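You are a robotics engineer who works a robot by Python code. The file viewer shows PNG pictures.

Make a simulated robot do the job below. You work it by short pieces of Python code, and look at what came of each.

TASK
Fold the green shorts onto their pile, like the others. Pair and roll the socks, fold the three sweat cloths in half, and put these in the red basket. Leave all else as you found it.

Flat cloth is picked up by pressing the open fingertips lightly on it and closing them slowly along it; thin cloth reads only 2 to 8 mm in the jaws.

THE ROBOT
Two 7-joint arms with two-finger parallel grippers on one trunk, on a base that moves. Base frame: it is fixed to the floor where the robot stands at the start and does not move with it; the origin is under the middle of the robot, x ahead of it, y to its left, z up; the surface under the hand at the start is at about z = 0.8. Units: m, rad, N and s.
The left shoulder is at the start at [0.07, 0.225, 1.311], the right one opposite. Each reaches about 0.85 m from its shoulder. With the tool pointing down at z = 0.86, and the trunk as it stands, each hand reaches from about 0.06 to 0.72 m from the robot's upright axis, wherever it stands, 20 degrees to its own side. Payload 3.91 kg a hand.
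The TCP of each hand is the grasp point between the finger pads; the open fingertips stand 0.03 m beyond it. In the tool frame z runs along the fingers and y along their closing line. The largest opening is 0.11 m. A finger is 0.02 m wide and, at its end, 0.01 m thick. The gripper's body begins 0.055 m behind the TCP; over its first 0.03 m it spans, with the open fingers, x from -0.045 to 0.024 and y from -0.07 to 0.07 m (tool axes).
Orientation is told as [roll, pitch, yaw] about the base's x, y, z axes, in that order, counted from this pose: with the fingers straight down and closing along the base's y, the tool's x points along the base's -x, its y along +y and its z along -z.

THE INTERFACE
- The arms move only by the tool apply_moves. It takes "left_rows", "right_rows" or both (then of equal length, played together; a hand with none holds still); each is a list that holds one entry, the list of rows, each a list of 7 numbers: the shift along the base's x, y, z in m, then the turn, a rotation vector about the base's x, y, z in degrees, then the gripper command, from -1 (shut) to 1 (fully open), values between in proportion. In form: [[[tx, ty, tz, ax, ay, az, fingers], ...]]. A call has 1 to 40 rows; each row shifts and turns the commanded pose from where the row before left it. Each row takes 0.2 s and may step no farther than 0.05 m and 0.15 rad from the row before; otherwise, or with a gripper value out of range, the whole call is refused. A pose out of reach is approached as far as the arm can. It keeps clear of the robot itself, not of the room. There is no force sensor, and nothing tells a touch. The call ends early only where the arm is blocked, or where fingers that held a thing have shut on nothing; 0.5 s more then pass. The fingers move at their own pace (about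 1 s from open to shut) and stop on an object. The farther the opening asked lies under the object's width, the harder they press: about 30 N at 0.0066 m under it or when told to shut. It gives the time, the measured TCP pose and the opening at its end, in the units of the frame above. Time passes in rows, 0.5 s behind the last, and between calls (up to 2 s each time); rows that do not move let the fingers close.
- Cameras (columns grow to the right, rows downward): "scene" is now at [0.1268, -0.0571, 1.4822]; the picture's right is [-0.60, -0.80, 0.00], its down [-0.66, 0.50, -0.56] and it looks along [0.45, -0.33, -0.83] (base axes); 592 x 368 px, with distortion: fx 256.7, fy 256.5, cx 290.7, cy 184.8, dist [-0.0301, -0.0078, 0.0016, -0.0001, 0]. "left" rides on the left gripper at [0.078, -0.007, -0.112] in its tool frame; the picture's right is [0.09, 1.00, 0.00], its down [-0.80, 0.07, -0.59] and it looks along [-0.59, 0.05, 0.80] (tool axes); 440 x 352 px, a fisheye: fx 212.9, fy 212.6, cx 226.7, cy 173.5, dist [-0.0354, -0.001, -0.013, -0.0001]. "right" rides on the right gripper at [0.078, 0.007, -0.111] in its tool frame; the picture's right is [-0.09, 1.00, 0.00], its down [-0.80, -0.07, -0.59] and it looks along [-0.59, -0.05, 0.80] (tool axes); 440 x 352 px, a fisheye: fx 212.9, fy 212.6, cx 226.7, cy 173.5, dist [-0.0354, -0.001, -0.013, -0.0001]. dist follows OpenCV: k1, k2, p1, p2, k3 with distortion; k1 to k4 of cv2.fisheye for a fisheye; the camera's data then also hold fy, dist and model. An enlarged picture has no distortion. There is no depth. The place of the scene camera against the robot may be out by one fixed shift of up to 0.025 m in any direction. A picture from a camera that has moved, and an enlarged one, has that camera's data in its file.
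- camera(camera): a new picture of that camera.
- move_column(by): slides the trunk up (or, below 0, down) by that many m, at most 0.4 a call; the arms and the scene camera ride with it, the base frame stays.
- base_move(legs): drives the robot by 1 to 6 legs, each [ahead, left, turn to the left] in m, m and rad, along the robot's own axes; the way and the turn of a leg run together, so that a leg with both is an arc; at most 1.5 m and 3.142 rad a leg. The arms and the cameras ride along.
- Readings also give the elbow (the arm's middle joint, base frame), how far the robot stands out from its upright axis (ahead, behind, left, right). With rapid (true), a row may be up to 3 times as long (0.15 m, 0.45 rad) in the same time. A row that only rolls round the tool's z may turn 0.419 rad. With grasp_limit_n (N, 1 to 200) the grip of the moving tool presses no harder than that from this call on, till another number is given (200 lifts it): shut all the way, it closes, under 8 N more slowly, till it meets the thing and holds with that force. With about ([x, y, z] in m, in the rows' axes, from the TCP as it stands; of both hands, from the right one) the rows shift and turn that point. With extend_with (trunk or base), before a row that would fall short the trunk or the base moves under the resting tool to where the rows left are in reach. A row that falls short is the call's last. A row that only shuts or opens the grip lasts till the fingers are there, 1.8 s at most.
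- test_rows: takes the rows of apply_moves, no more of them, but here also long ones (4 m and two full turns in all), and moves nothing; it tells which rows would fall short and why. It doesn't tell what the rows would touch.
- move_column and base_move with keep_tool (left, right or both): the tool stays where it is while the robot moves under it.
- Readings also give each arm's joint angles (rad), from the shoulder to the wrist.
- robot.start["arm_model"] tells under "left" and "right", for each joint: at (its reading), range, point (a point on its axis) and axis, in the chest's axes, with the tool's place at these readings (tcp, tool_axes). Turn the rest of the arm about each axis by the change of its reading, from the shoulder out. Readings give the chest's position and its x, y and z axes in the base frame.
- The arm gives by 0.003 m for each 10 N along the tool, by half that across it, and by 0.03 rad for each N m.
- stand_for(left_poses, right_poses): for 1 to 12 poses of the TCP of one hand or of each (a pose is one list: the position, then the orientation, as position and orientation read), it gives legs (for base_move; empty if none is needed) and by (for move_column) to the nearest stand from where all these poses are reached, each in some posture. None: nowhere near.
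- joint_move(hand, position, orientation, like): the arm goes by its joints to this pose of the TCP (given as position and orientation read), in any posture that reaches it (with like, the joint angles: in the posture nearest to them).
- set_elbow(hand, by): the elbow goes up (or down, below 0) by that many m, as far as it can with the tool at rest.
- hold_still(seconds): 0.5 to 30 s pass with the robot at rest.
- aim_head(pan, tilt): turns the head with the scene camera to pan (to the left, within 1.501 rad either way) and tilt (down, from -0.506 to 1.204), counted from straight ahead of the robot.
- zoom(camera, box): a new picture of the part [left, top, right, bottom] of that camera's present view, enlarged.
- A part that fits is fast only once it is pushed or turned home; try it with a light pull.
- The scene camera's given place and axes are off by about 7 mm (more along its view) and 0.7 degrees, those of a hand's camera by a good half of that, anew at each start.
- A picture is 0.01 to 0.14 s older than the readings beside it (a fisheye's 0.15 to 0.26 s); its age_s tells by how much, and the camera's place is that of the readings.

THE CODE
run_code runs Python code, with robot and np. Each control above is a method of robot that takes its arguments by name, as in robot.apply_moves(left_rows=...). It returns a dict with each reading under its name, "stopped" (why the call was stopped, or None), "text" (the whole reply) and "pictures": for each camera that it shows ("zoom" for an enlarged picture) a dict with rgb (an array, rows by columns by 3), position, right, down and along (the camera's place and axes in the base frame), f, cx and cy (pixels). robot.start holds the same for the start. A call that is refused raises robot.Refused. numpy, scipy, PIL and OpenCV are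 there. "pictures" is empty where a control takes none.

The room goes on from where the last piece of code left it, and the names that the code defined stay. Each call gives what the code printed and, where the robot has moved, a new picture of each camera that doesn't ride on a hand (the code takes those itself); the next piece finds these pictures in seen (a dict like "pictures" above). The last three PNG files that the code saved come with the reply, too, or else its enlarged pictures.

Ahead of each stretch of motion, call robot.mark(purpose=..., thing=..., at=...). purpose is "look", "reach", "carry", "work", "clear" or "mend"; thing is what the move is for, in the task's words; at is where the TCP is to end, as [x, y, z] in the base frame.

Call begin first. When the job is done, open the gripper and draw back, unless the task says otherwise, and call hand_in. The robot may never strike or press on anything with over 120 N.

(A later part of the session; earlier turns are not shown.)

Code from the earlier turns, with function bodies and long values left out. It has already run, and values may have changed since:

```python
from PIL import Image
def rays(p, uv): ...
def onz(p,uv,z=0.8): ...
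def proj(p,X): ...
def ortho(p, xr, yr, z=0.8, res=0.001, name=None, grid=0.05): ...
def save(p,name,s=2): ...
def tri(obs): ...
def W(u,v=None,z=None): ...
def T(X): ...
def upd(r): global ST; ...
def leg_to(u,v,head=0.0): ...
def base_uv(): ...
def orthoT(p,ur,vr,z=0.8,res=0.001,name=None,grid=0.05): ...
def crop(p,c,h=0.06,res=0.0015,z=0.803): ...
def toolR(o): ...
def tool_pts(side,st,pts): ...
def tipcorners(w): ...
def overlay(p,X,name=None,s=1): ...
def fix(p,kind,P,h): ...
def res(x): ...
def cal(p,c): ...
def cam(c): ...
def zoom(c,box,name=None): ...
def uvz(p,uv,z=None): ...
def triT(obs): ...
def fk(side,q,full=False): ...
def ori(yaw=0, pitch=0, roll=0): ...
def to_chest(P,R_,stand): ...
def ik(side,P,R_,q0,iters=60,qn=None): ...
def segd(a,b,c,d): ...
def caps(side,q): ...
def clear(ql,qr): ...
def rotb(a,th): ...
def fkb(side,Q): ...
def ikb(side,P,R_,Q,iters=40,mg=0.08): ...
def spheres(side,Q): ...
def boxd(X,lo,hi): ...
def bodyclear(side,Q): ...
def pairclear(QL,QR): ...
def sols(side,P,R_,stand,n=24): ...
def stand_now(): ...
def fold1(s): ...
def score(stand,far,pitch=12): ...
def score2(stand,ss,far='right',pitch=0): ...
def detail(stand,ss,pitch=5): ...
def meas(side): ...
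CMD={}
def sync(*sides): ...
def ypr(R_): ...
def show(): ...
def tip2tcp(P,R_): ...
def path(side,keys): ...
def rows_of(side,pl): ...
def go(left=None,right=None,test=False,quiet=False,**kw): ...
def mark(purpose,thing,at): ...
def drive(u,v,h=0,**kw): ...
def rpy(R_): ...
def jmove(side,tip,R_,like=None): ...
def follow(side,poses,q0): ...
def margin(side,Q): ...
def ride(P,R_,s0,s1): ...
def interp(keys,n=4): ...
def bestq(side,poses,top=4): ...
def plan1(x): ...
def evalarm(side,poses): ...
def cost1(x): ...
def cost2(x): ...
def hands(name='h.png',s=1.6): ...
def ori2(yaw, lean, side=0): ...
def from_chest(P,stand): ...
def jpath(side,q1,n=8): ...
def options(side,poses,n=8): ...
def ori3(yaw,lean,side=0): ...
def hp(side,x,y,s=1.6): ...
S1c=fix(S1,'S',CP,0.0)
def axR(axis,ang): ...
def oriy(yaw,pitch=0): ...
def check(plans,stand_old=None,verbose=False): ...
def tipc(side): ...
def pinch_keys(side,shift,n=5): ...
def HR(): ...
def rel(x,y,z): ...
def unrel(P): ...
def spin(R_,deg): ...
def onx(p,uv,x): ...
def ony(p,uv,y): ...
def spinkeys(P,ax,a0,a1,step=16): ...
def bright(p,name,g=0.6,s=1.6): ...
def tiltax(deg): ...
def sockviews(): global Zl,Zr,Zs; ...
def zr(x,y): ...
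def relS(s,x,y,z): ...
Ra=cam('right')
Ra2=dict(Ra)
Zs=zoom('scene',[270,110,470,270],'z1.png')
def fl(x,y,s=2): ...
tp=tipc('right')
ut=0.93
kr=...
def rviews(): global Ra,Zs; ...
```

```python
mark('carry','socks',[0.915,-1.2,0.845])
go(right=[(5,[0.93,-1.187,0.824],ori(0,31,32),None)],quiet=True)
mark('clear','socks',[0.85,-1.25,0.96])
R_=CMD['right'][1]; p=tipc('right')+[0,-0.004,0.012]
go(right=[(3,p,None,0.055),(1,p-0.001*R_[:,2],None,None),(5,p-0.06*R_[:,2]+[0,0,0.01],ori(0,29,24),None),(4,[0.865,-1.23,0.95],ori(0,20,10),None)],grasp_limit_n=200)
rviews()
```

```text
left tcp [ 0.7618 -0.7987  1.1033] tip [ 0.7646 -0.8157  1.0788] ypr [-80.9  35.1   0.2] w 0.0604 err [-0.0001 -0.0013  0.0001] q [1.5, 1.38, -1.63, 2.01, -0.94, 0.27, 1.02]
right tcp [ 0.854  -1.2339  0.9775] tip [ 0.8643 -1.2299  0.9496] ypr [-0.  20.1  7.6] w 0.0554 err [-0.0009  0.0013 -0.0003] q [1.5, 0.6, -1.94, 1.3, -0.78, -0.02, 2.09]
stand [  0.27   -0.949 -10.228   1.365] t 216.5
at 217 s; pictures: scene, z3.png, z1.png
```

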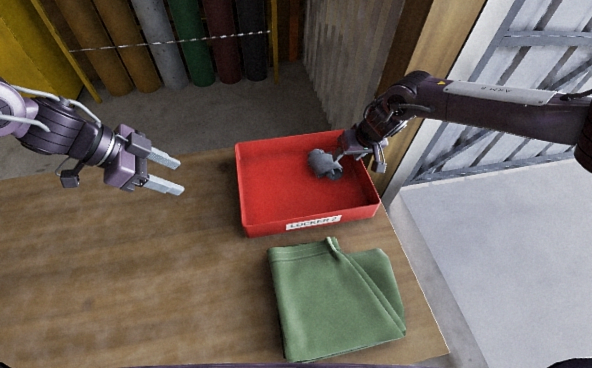

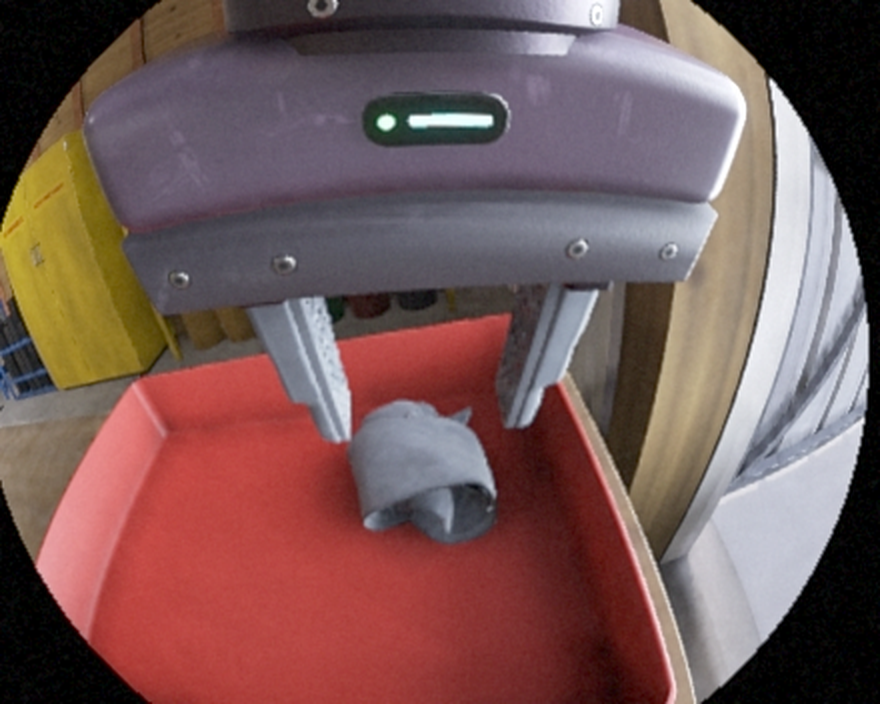

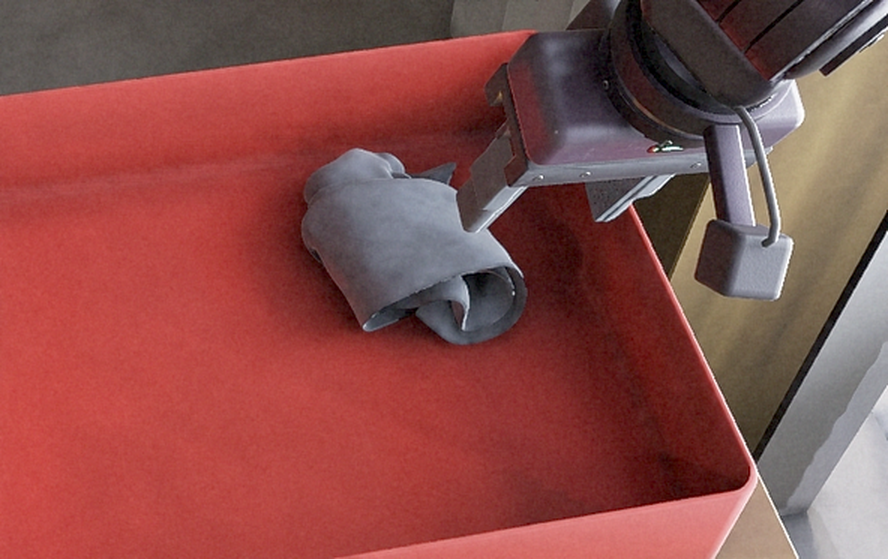

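```python
print('crate',uvz(S1c,[(160,297)],0.14),uvz(S1c,[(150,308),(0,262)],0.0),uvz(S1c,[(130,281),(214,122)],0.7),'leg',uvz(S1c,[(228,295),(243,286)],0))
orthoT(cam('scene'),(0.7,1.1),(-1.35,-0.88),z=0.82,res=0.0007,name='a.png')
for sK in((0.27,-0.95,-15,1.365),(0.27,-0.95,-15,1.30),(0.22,-0.98,-10,1.30),(0.28,-0.95,-22,1.32)):
  sY=(0.03,0.28,0,sK[3]); print(sK)
  pl={}
  for side,yaw,sl,v0,v1 in(('left',-90,-12,0.39,-0.957),('right',90,12,0.175,-1.172)):
    a=ride([.56,v0,1.02],ori3(yaw,20,sl),sY,sK)
    pl[side]=[([.513,v0,.86],ori3(yaw,0,sl),sY),([.513,v0,.8],ori3(yaw,0,sl),sY),([.56,v0,1.02],ori3(yaw,20,sl),sY),(*a,sK),([.90,v1,.96],ori3(yaw,25,sl),sK),([.775,v1,.815],ori3(yaw,17,sl),sK),([.775,v1,.93],ori3(yaw,17,sl),sK)]
  check(pl)
```

```text
crate [[0.2272 0.6956 0.14  ]] [[0.1735 0.787  0.    ]
 [0.1068 1.8056 0.    ]] [[0.2015 0.5188 0.7   ]
 [0.8821 0.5858 0.7   ]] leg [[0.3505 0.4238 0.    ]
 [0.4162 0.3648 0.    ]]
(0.27, -0.95, -15, 1.365)
   left err 0.000 margin 0.47 body 0.087 [ 1.34  0.75 -1.83  1.82 -0.9  -0.48  1.16]   right err 0.000 margin 0.21 body 0.065 [ 1.68  0.46 -2.3   1.56 -0.53  0.02  0.84] pair 0.166
(0.27, -0.95, -15, 1.3)
   left err 0.000 margin 0.33 body 0.097 [ 1.47  0.79 -1.77  1.93 -1.07 -0.4   1.29]   right err 0.000 margin 0.27 body 0.070 [ 1.8   0.53 -2.23  1.67 -0.66  0.06  0.86] pair 0.166
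(0.22, -0.98, -10, 1.3)
   left err 0.000 margin 0.33 body 0.097 [ 1.48  0.71 -1.76  1.72 -1.02 -0.29  1.09]   right err 0.000 margin 0.29 body 0.065 [ 1.77  0.49 -2.21  1.54 -0.68  0.1   0.89] pair 0.167
(0.28, -0.95, -22, 1.32)
   left err 0.000 margin 0.37 body 0.094 [ 1.43  0.97 -1.81  2.04 -1.01 -0.48  1.3 ]   right err 0.000 margin 0.27 body 0.052 [ 1.74  0.35 -2.22  1.56 -0.63  0.09  0.84] pair 0.164
at 217 s; pictures: a.png
```

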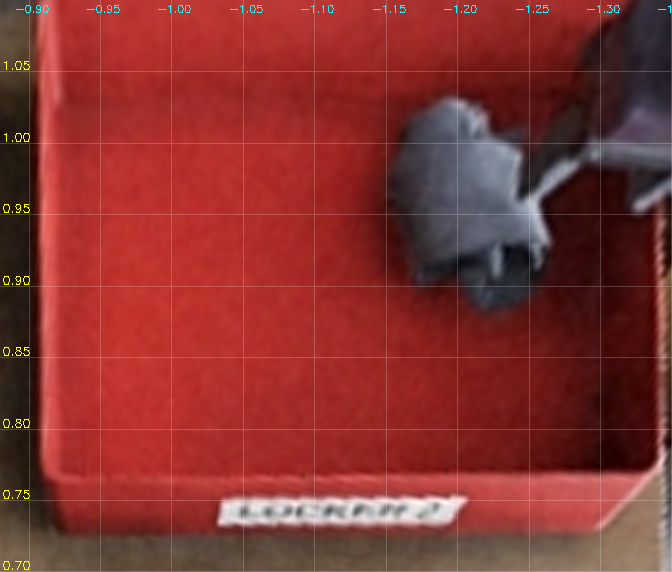

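```python
mark('reach','yellow sweat cloth',[0.513,0.175,0.9])
drive(0.04,0.21,8)
S=cam('scene'); Zs=zoom('scene',[200,130,380,290],'z1.png'); orthoT(Zs,(0.33,0.72),(0.08,0.48),z=0.803,res=0.0006,name='a.png')
```

```text
left tcp [0.4518 0.5294 1.1033] tip [0.46   0.5143 1.0787] ypr [-61.8  35.    0.2] w 0.0604 err [0. 0. 0.] q [1.5, 1.38, -1.63, 2.01, -0.94, 0.27, 1.02]
right tcp [0.6811 0.1483 0.9776] tip [0.6895 0.1555 0.9497] ypr [19.  20.1  7.7] w 0.0554 err [0. 0. 0.] q [1.5, 0.61, -1.94, 1.31, -0.78, -0.02, 2.09]
stand [0.038 0.225 8.737 1.365] t 223.4
at 223 s; pictures: scene, z1.png, a.png
```

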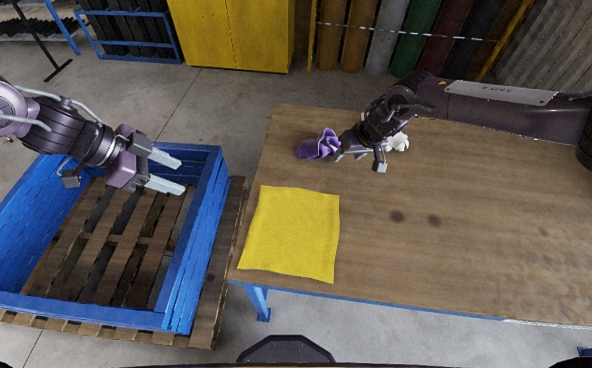

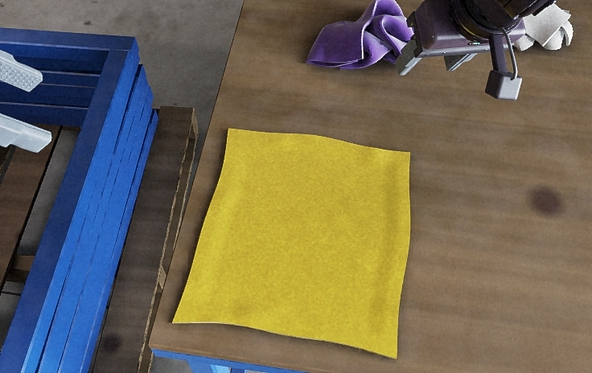

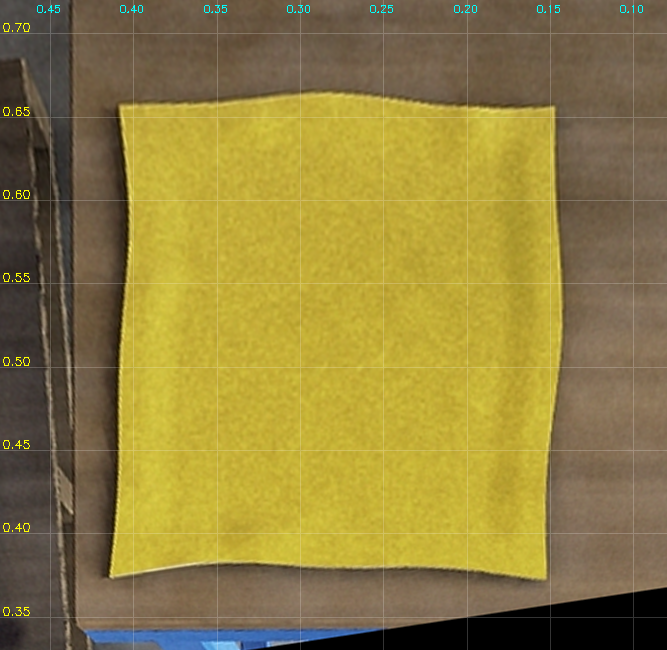

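```python
gl=np.array([0.5155,0.38,0]); gr=np.array([0.514,0.17,0])
mark('reach','yellow sweat cloth',gr+[0,0,0.83])
go(left=[(10,gl+[0,0,0.835],ori3(-90,0,-12),0.046),(4,gl+[0,0,0.8015],None,None)],right=[(10,gr+[0,0,0.835],ori3(90,0,12),0.046),(4,gr+[0,0,0.8015],None,None)])
La,Ra=hands('h0.png')
def pk(side,w1=0.016,n=4):
    p=tipc(side); return [(n,p+[0,0,-0.0004],None,w1),(1,p,None,0)]
go(left=pk('left'),right=pk('right'))
La,Ra=hands()
```

```text
left tcp [0.5154 0.3855 0.8341] tip [0.5155 0.3792 0.8048] ypr [-90.2  12.1   0.1] w 0.0446 err [-0.0001 -0.0008  0.0033] q [1.2, 0.35, -1.93, 1.13, -0.85, 0.04, 0.66]
right tcp [0.5135 0.1637 0.8346] tip [0.5136 0.17   0.8053] ypr [89.8 12.2 -0.2] w 0.0462 err [-0.0005 -0.0001  0.0038] q [1.3, 0.53, -2.13, 1.42, -0.66, -0.03, 1.04]
stand [0.038 0.225 8.737 1.364] t 226.7
left tcp [0.5171 0.3855 0.8344] tip [0.5172 0.3793 0.805 ] ypr [-90.1  11.9   0.3] w 0.0076 err [ 0.0016 -0.0007  0.0036] q [1.2, 0.35, -1.93, 1.14, -0.86, 0.04, 0.66]
right tcp [0.5142 0.164  0.8345] tip [0.5144 0.1702 0.8052] ypr [89.9 12.  -0.3] w 0.0069 err [0.0002 0.0003 0.0037] q [1.31, 0.53, -2.13, 1.43, -0.66, -0.04, 1.04]
stand [0.038 0.225 8.737 1.364] t 234.5
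at 235 s; pictures: scene, h0.png, h.png
```

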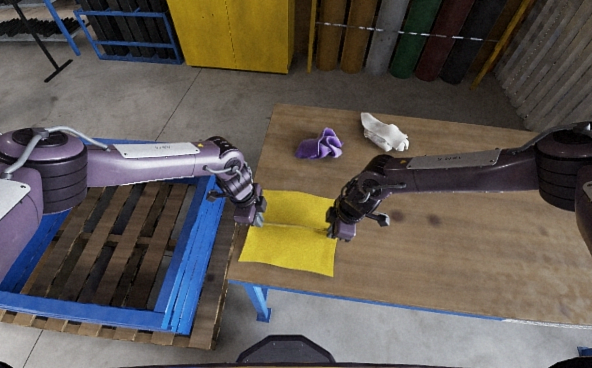

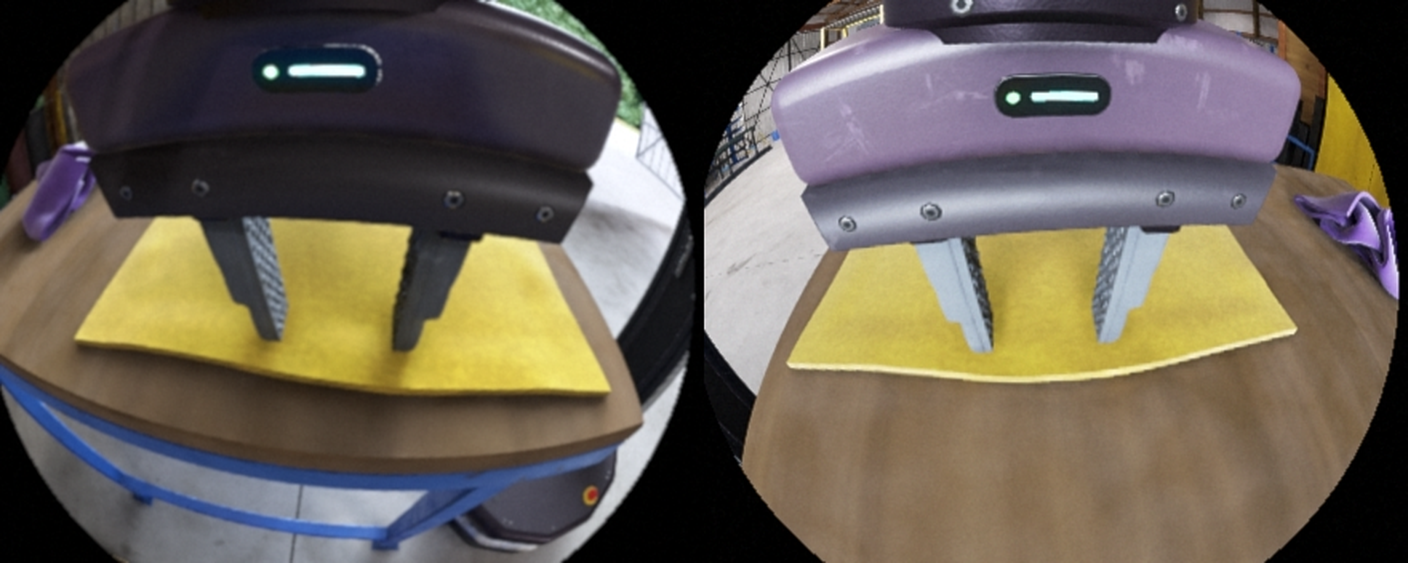

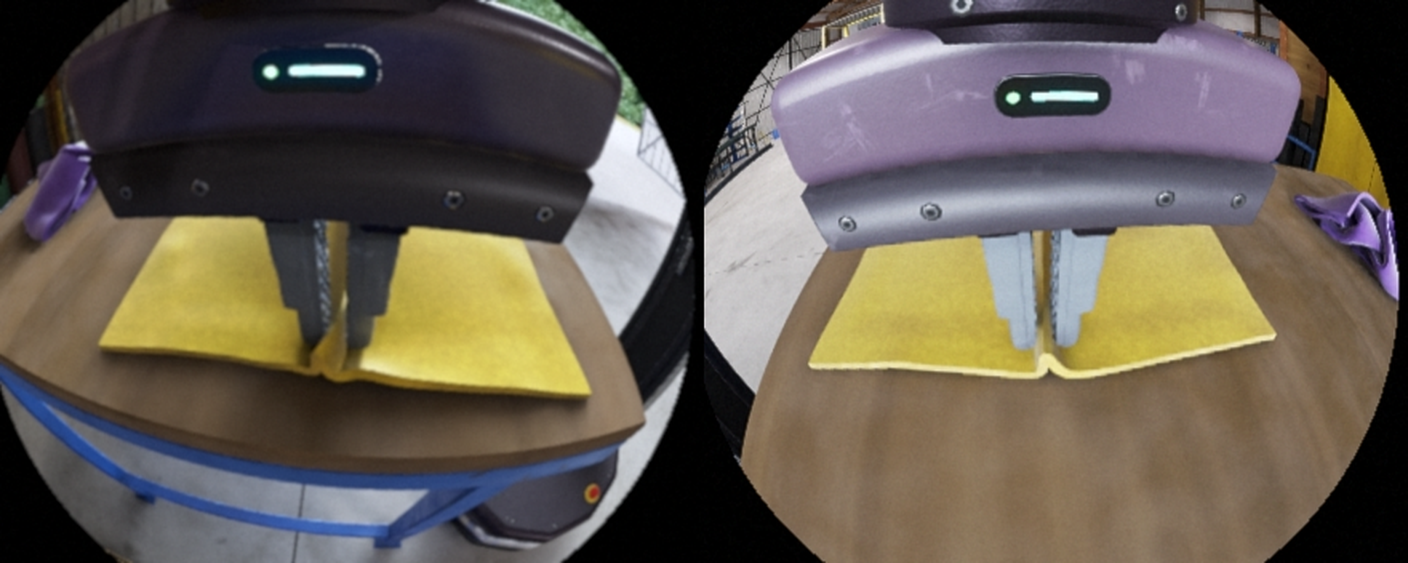

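```python
sK=(0.26,-0.95,-12,1.365)
def carry_pose(side,u,v,z,lean,sK):
    yaw,sl=(-90,-12) if side=='left' else (90,12)
    return ride([u,v,z],ori3(yaw,lean,sl),sK,stand_now())
a=carry_pose('left',0.86,-0.957,1.03,15,sK); b=carry_pose('right',0.86,-1.167,1.03,15,sK); print(a[0],b[0])
mark('work','yellow sweat cloth',b[0]+[0,0,0.03])
go(left=[(5,tipc('left')+[0,0,0.125],ori3(-90,5,-12),None),(7,a[0],a[1],None)],right=[(5,tipc('right')+[0,0,0.125],ori3(90,5,12),None),(7,b[0],b[1],None)])
La,Ra=hands(); Zs=zoom('scene',[200,90,380,230],'z1.png')
```

```text
[0.6012 0.4311 1.03  ] [0.6756 0.2347 1.03  ]
left tcp [0.5916 0.4347 1.0587] tip [0.6009 0.4315 1.0304] ypr [-72.6  11.7  15.3] w 0.004 err [-0.0003  0.0005  0.0004] q [1.57, 0.63, -1.74, 1.57, -1.1, -0.15, 1.1]
right tcp [0.67   0.2255 1.0587] tip [0.6749 0.234  1.0303] ypr [113.7  11.6 -15.2] w 0.004 err [-0.0006 -0.0007  0.0004] q [1.72, 0.43, -2.01, 1.29, -0.89, 0.22, 0.71]
stand [0.038 0.225 8.737 1.365] t 238.5
at 240 s; pictures: scene, h.png, z1.png
```

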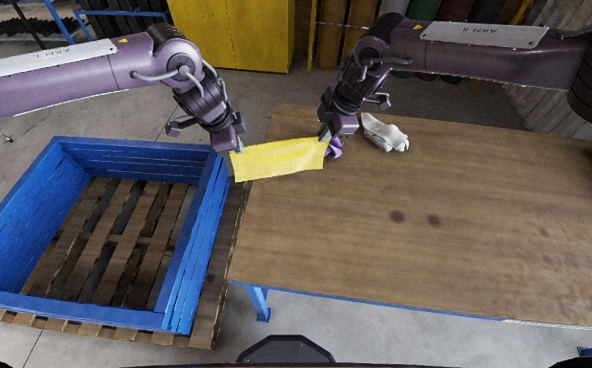

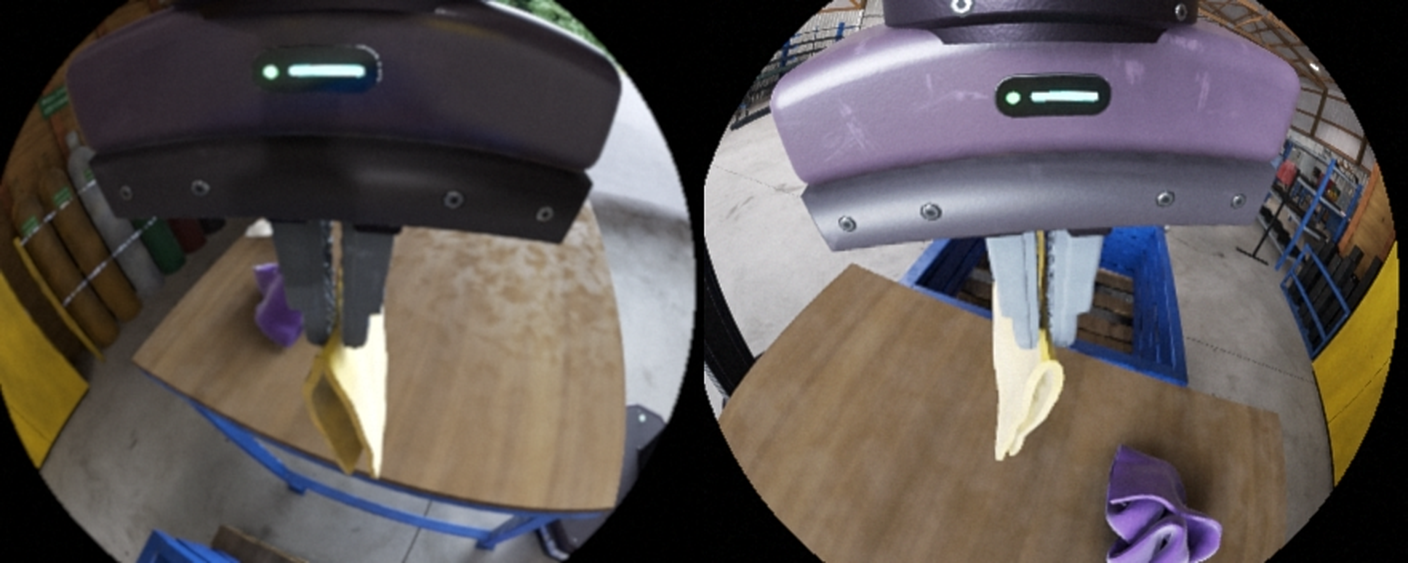

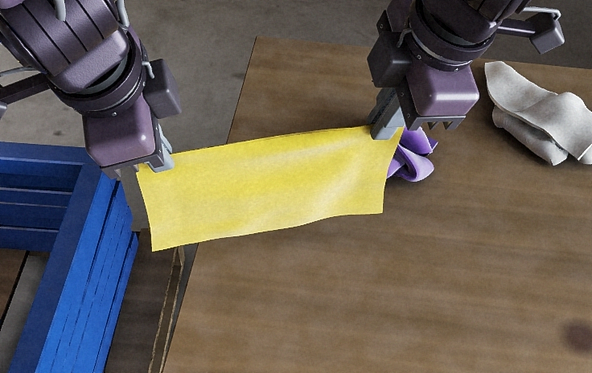

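```python
ZPa=zoom('right',[95,0,205,90]); ZPb=zoom('left',[230,120,300,210]); ZWa=zoom('scene',[345,100,425,160])
Image.fromarray(np.hstack([ZPa['rgb'][::-1,::-1],ZPb['rgb'][::-1,::-1]])).save('z2.png')
print('hang',triT([(La,hp('left',376,477)),(Zs,(154,250))])[0]-tipc('left'),triT([(Ra,hp('right',999,459)),(Zs,(383,212))])[0]-tipc('right'))
mark('carry','yellow sweat cloth',[0.86,-1.167,1.06])
drive(0.26,-0.945,-12)
La,Ra=hands(); Zs=zoom('scene',[200,90,400,250],'z1.png')
```

```text
hang [-0.0076  0.0275 -0.1399] [ 0.0017 -0.0206 -0.1295]
left tcp [ 0.8592 -0.9526  1.0589] tip [ 0.8669 -0.9588  1.0306] ypr [-92.5  11.7  15.4] w 0.004 err [0. 0. 0.] q [1.57, 0.63, -1.74, 1.57, -1.1, -0.16, 1.1]
right tcp [ 0.8613 -1.1765  1.0584] tip [ 0.8688 -1.1701  1.03  ] ypr [ 94.   11.7 -15.2] w 0.004 err [0. 0. 0.] q [1.72, 0.43, -2.02, 1.29, -0.89, 0.23, 0.7]
stand [  0.261  -0.959 -11.431   1.365] t 246.3
at 247 s; pictures: scene, z2.png, h.png, z1.png
```

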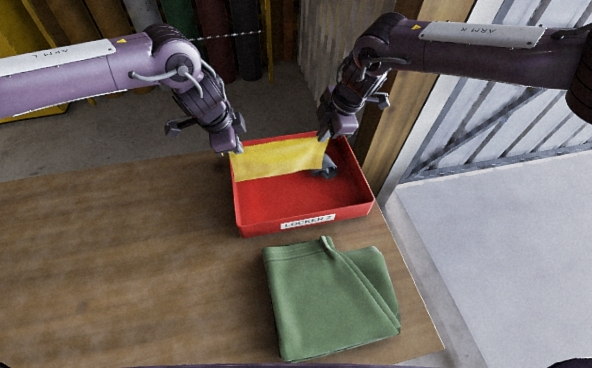

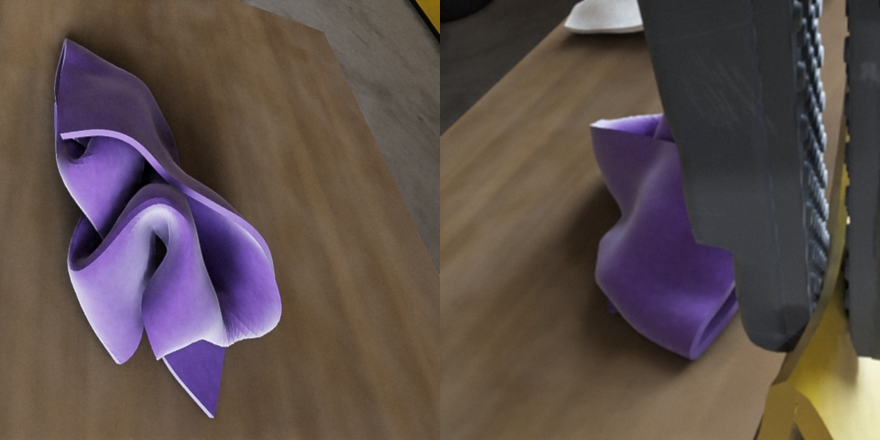

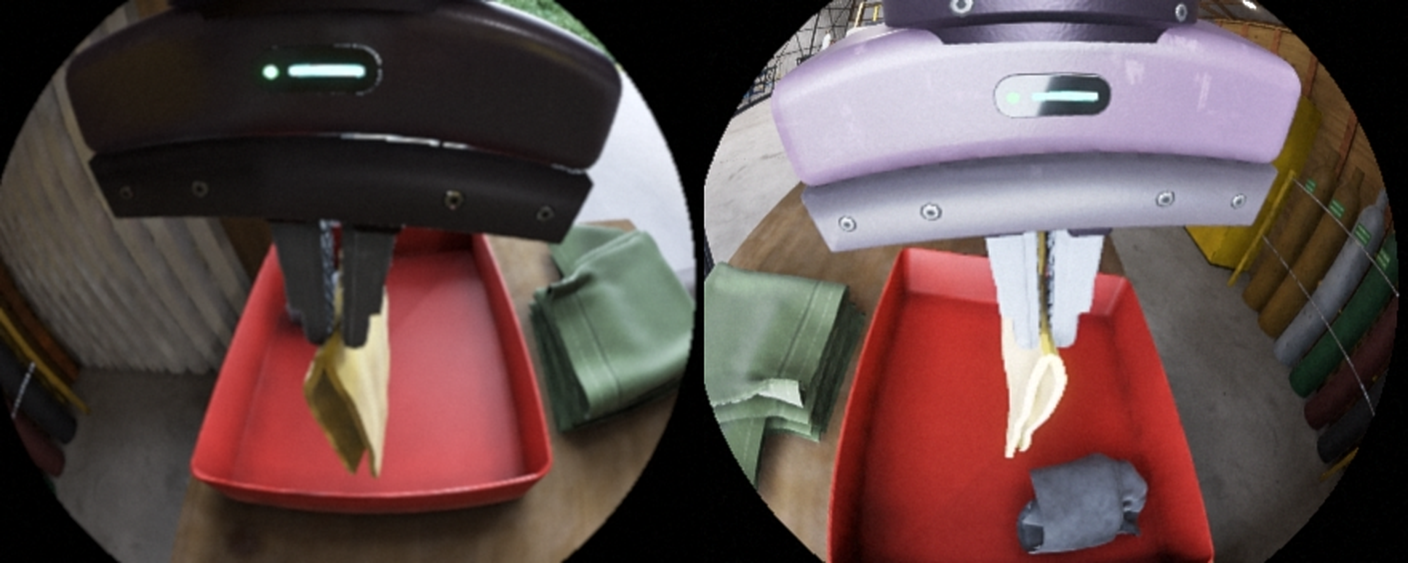

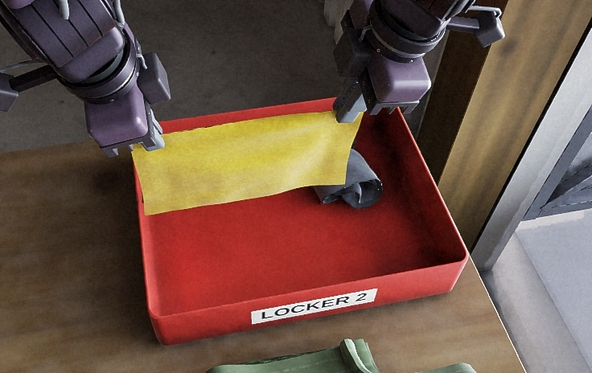

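```python
def lay_in_basket(z0,vl,vr,L=0.135,uf=0.768):
    prof=[(4,.888,z0+L+0.012,12),(2,.872,z0+L-0.008,12),(2,.845,z0+L-0.027,12),(3,.81,z0+0.068,10),(4,uf,z0+0.017,6)]
    go(left=[(n,[u+0.003,vl,z],ori3(-90,l,-12),None) for n,u,z,l in prof],right=[(n,[u,vr,z],ori3(90,l,12),None) for n,u,z,l in prof])
mark('carry','yellow sweat cloth',[0.765,-1.18,0.85])
lay_in_basket(0.804,-0.963,-1.173)
La,Ra=hands(); Zs=zoom('scene',[220,120,390,250],'z1.png')
```

```text
left tcp [ 0.767  -0.9553  0.8501] tip [ 0.77   -0.9615  0.8209] ypr [-91.3  11.8   6.1] w 0.004 err [-0.001   0.0014 -0.0001] q [1.19, 0.51, -1.89, 1.4, -0.78, -0.23, 1.0]
right tcp [ 0.7645 -1.1779  0.8503] tip [ 0.7676 -1.1716  0.8211] ypr [91.4 11.9 -6.2] w 0.004 err [-0.0004  0.0014  0.0001] q [1.33, 0.4, -2.11, 1.19, -0.69, 0.11, 0.65]
stand [  0.261  -0.958 -11.431   1.365] t 250.5
at 251 s; pictures: scene, h.png, z1.png
```

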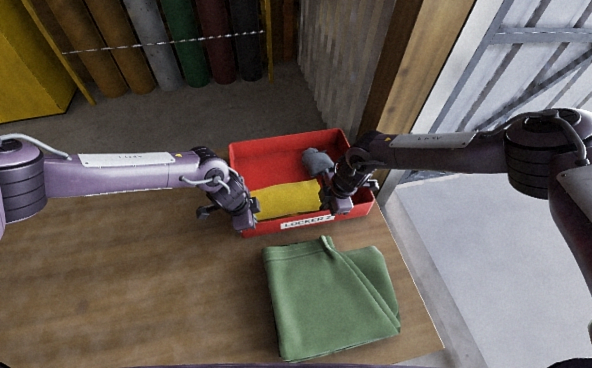

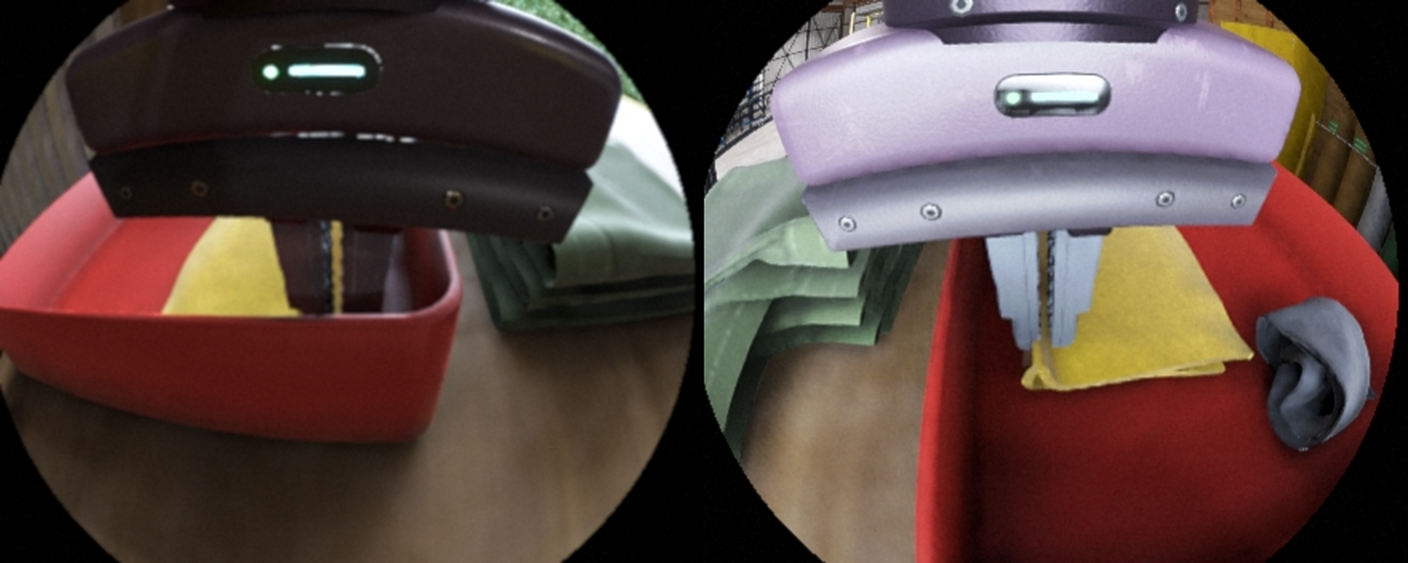

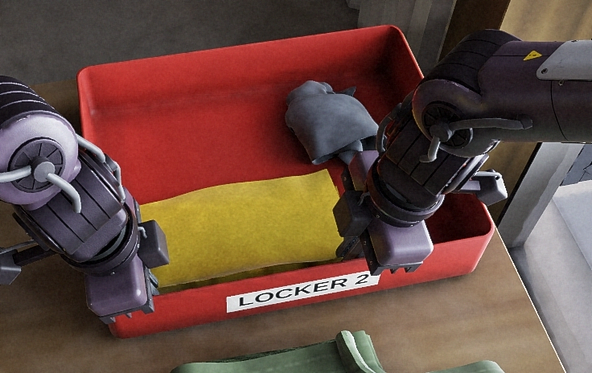

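```python
def release_basket():
    ks={}
    for s,dv,yaw,sl in(('left',0.05,-90,-12),('right',-0.03,90,12)):
        p=tipc(s); ks[s]=[(2,p+[0.004,0,0.002],None,0.02),(1,p+[0.004,0,0.004],None,None),(4,p+[0.006,0,0.08],None,None),(4,p+[0.0,dv,0.15],ori3(yaw,15,sl*1.5),0.045)]
    go(**ks)
mark('clear','yellow sweat cloth',[0.765,-1.21,1.0])
release_basket()
La,Ra=hands(); Zs=zoom('scene',[220,120,390,250],'z1.png'); a=orthoT(Ra,(0.7,1.07),(-1.35,-0.88),z=0.81,res=0.0007,name='a.png')
```

```text
left tcp [ 0.7642 -0.9021  0.9977] tip [ 0.7716 -0.9113  0.9701] ypr [-95.   17.2  15.9] w 0.0449 err [ 0.0006  0.0017 -0.0009] q [1.42, 0.95, -1.81, 1.95, -0.85, -0.32, 1.03]
right tcp [ 0.7609 -1.2104  0.9987] tip [ 0.7684 -1.2012  0.9712] ypr [ 94.6  17.3 -15.9] w 0.0449 err [0.0003 0.0019 0.0001] q [1.61, 0.79, -2.04, 1.66, -0.74, 0.08, 0.64]
stand [  0.261  -0.958 -11.431   1.364] t 253.3
at 253 s; pictures: scene, h.png, z1.png, a.png
```

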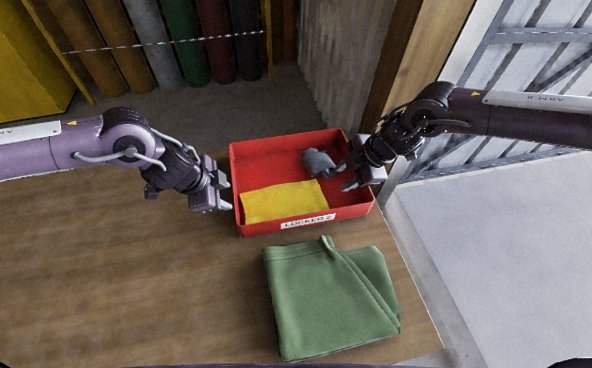

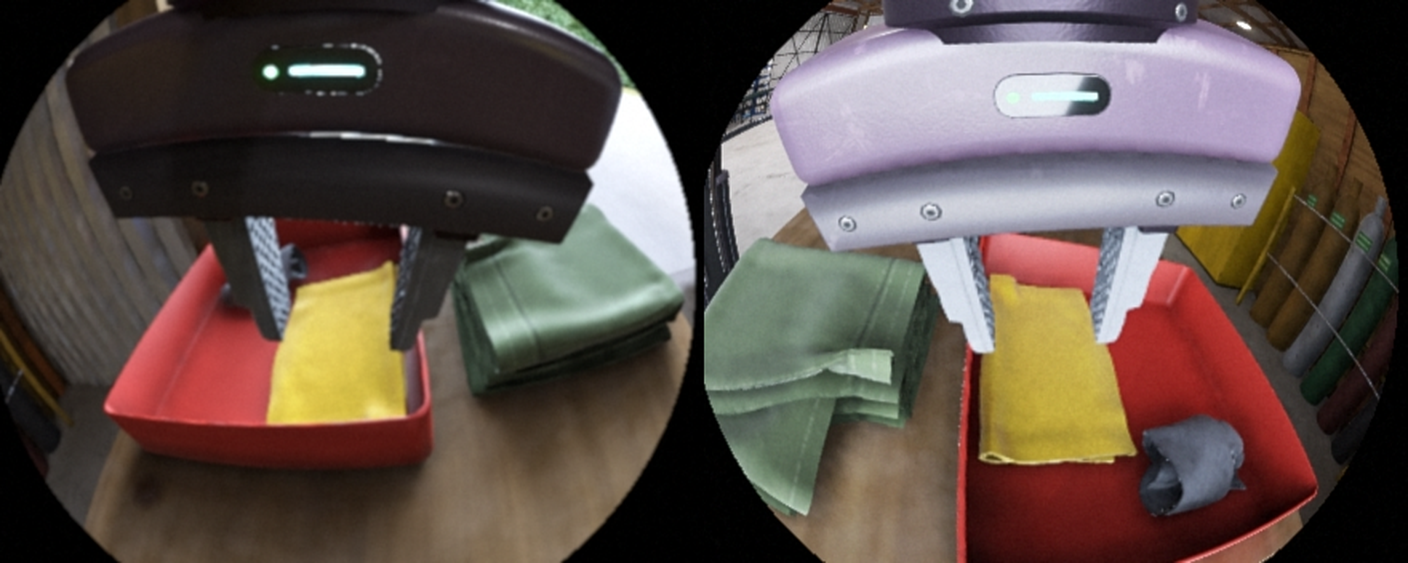

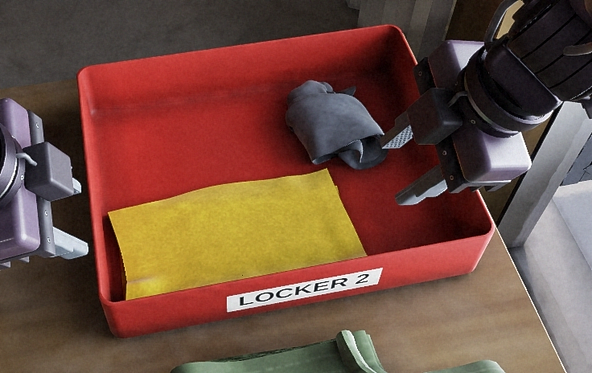

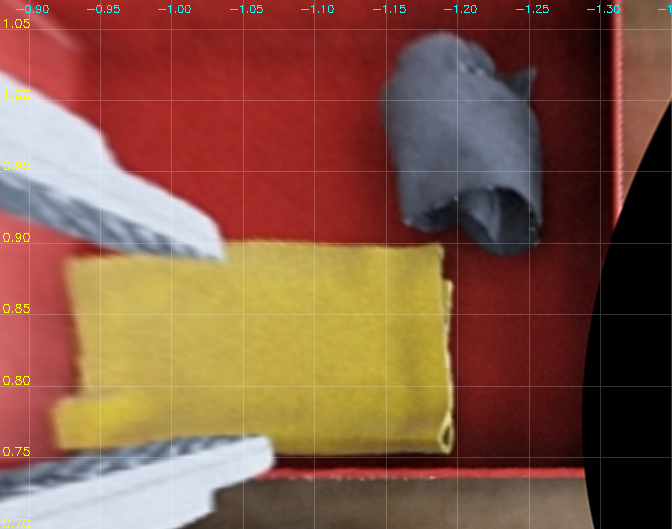

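```python
a=zoom('right',[160,45,280,110]); b=zoom('right',[185,130,285,200]); c=zoom('scene',[235,185,285,230])
Image.fromarray(np.hstack([a['rgb'][::-1,::-1],b['rgb'][::-1,::-1]])).save('z2.png'); Image.fromarray(c['rgb']).save('z1.png')
```

```text
at 253 s; pictures: z2.png, z1.png
```

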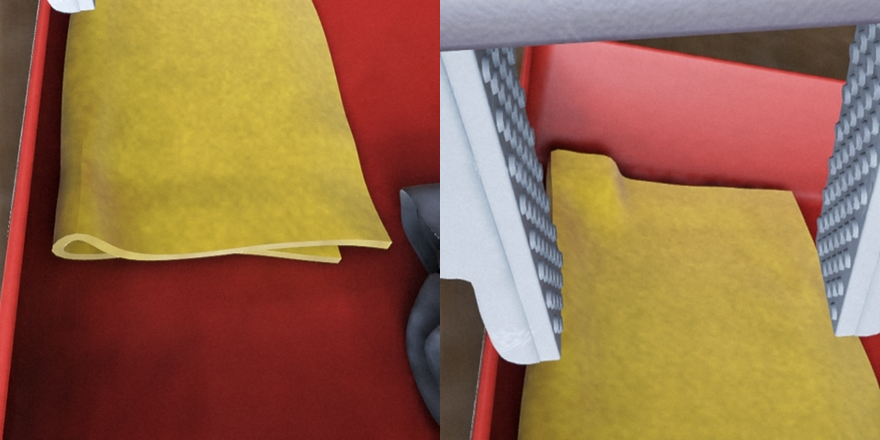

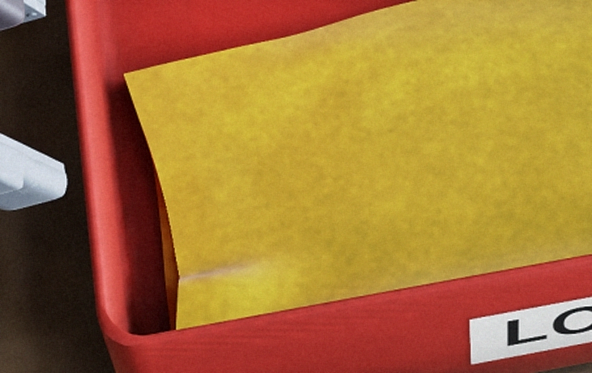

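```python
mark('reach','white sweat cloth',[0.8,-0.18,1.0])
drive(0.28,-0.05,0)
S=cam('scene'); La,Ra=hands(); c=proj(S,W(0.96,-0.03,0.83))[0]; print(c)
ZW=zoom('scene',[c[0]-45,c[1]-32,c[0]+45,c[1]+28]); bright(ZW,'z1.png',1.3,1.8)
```

```text
left tcp [0.7722 0.0977 0.9979] tip [0.7813 0.0899 0.9704] ypr [-84.5  17.4  15.9] w 0.0449 err [0. 0. 0.] q [1.42, 0.95, -1.81, 1.95, -0.85, -0.32, 1.03]
right tcp [ 0.8252 -0.2057  0.9992] tip [ 0.8309 -0.1953  0.9716] ypr [105.1  17.2 -15.9] w 0.0449 err [0. 0. 0.] q [1.61, 0.79, -2.04, 1.66, -0.74, 0.08, 0.64]
stand [ 0.292 -0.049 -1.233  1.364] t 258.3
[278.67   173.9435]
at 258 s; pictures: scene, h.png, z1.png
```

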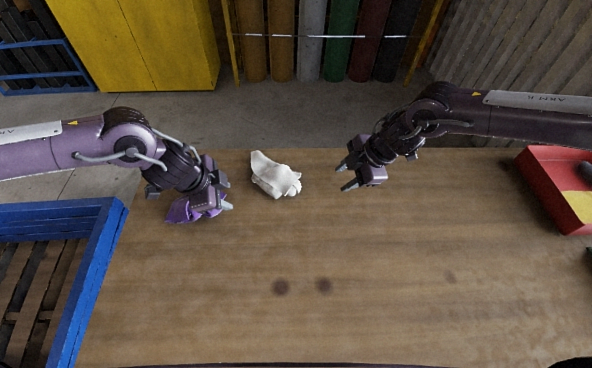

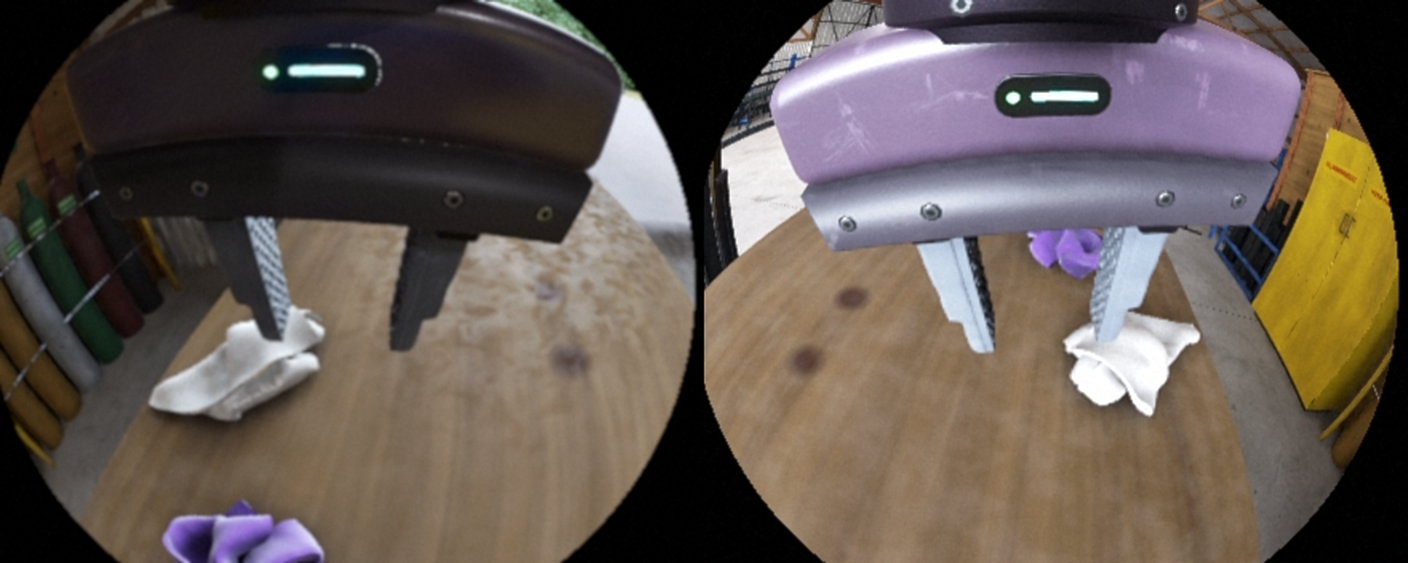

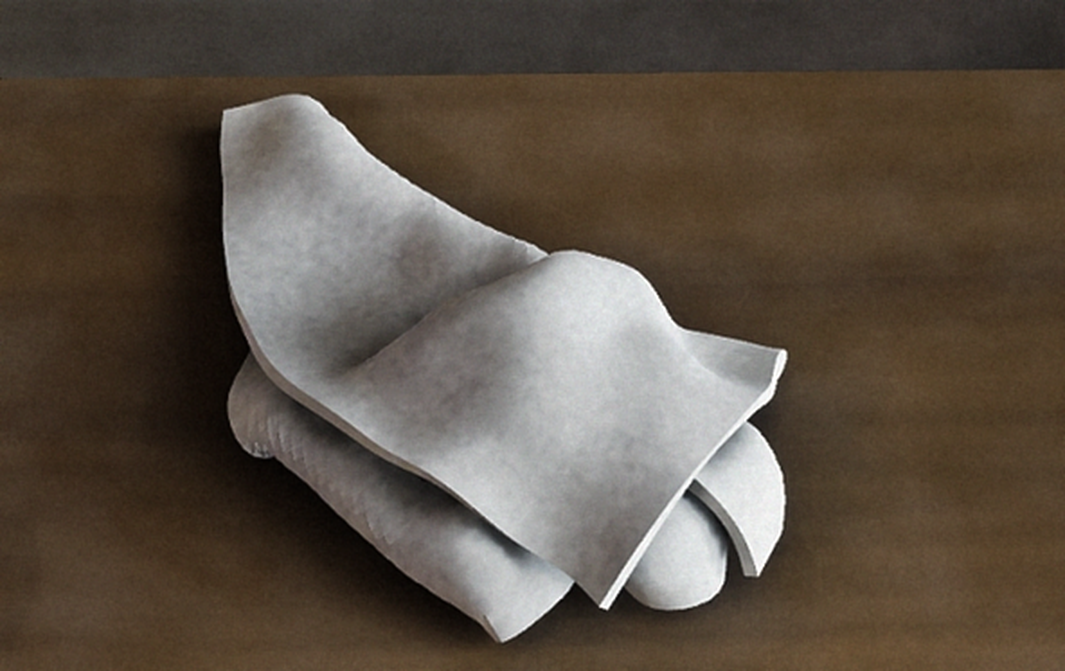

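```python
def zat(c,P,half,name=None):
    p=cam(c); uv=proj(p,W(P))[0]; H,Wd=p['rgb'].shape[:2]
    hy=half*(0.63 if c=='scene' else 1)
    return zoom(c,[max(uv[0]-half,0),max(uv[1]-hy,0),min(uv[0]+half,Wd),min(uv[1]+hy,H)],name)
def up2(p,name,g=1.0,s=2,flip=False):
    q=dict(p); q['rgb']=p['rgb'][::-1,::-1] if flip else p['rgb']; bright(q,name,g,s)
ZLw=zat('left',[0.97,-0.02,0.83],65); ZRw=zat('right',[0.96,-0.03,0.83],55)
up2(ZLw,'z2.png',1.2,flip=True); up2(ZRw,'z3.png',1.5,flip=True)
```

```text
at 258 s; pictures: z2.png, z3.png
```

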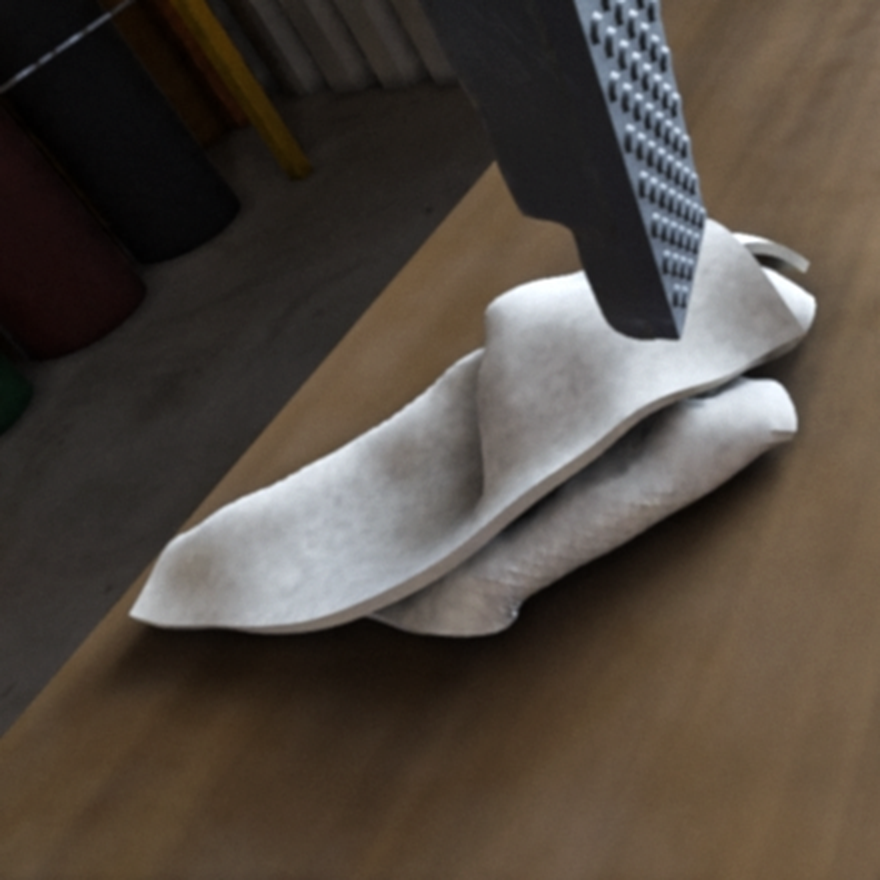

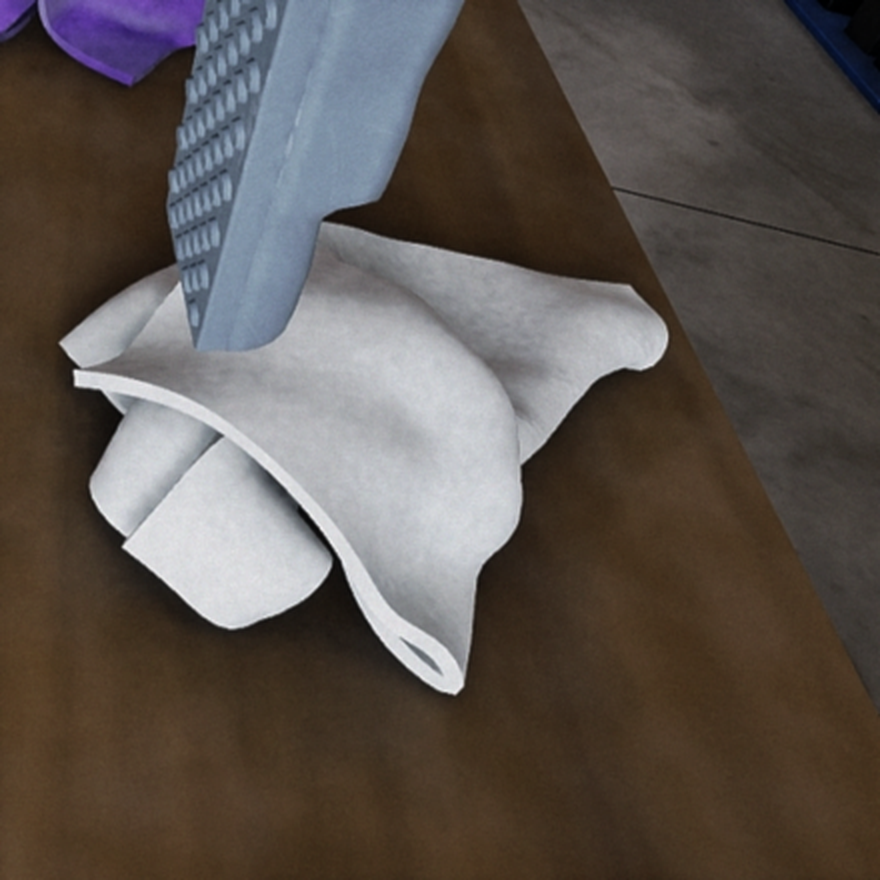

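```python
def f2(x,y,s=2): return (439.5-(x+.5)/s+.5,439.5-(y+.5)/s+.5)
def s18(x,y,s=1.8): return ((x+.5)/s-.5,(y+.5)/s-.5)
A_,e=triT([(ZW,s18(603,606)),(ZLw,f2(803,335)),(ZRw,f2(76,376))]); print('A',A_,e)
B_,e=triT([(ZW,s18(223,111)),(ZLw,f2(130,612)),(ZRw,f2(630,285))]); print('B',B_,e,np.linalg.norm(A_-B_))
print('loop right',triT([(ZW,s18(784,355)),(ZRw,f2(460,688))]))
print('C?',triT([(ZW,s18(755,574)),(ZLw,f2(806,268)),(ZRw,f2(123,546))]))
print('D?',triT([(ZW,s18(502,640)),(ZLw,f2(794,432)),(ZRw,f2(60,343))]))
print('B2',triT([(ZW,s18(305,97)),(ZLw,f2(172,542)),(ZRw,f2(666,335))]))
def curve3d(p1,pts1,p2,poly2):
    poly=np.array(poly2,float); dense=np.concatenate([poly[i]+(poly[i+1]-poly[i])*np.linspace(0,1,25)[:,None] for i in range(len(poly)-1)])
    out=[]
    for a in pts1:
        r_=rays(p1,a)[0]; best=min(((sum(tri([(p1,a),(p2,b)])[1]),tuple(b)) for b in dense)); out.append(triT([(p1,a),(p2,best[1])])[0])
    return np.array(out)
print('edge AB\n',curve3d(ZW,[s18(*q) for q in((540,555),(430,475),(330,410),(255,345),(228,270),(221,170))],ZLw,[f2(*q) for q in((803,335),(720,378),(650,404),(560,466),(490,520),(420,573),(350,612),(280,628),(200,627),(130,612))]))
print('edge A-right\n',curve3d(ZW,[s18(*q) for q in((640,545),(690,480),(740,425))],ZRw,[f2(*q) for q in((76,376),(130,382),(200,408),(280,470),(340,540),(390,605),(455,660))]))
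```

```text
A [ 0.878  -0.0485  0.8234] [0.0017, 0.0011, 0.001]
B [1.0763 0.0721 0.8142] [0.0012, 0.0008, 0.0004] 0.23226901308706208
loop right (array([ 0.9781, -0.1062,  0.8096]), [0.0008, 0.0008])
C? (array([ 0.8941, -0.0924,  0.8143]), [0.0016, 0.001, 0.001])
D? (array([ 0.8765, -0.0199,  0.8079]), [0.0013, 0.0008, 0.0008])
B2 (array([1.0813, 0.0469, 0.8152]), [0.0021, 0.0018, 0.0007])
edge AB
 [[ 0.8931 -0.0322  0.8252]
 [ 0.9133 -0.001   0.837 ]
 [ 0.9386  0.0287  0.8344]
 [ 0.9729  0.0538  0.8215]
 [ 1.0116  0.0657  0.8101]
 [ 1.055   0.0711  0.8082]]
edge A-right
 [[ 0.8879 -0.0604  0.8381]
 [ 0.9027 -0.0745  0.8484]
 [ 0.921  -0.0892  0.8493]]
at 258 s; pictures: none, as the robot has not moved
```

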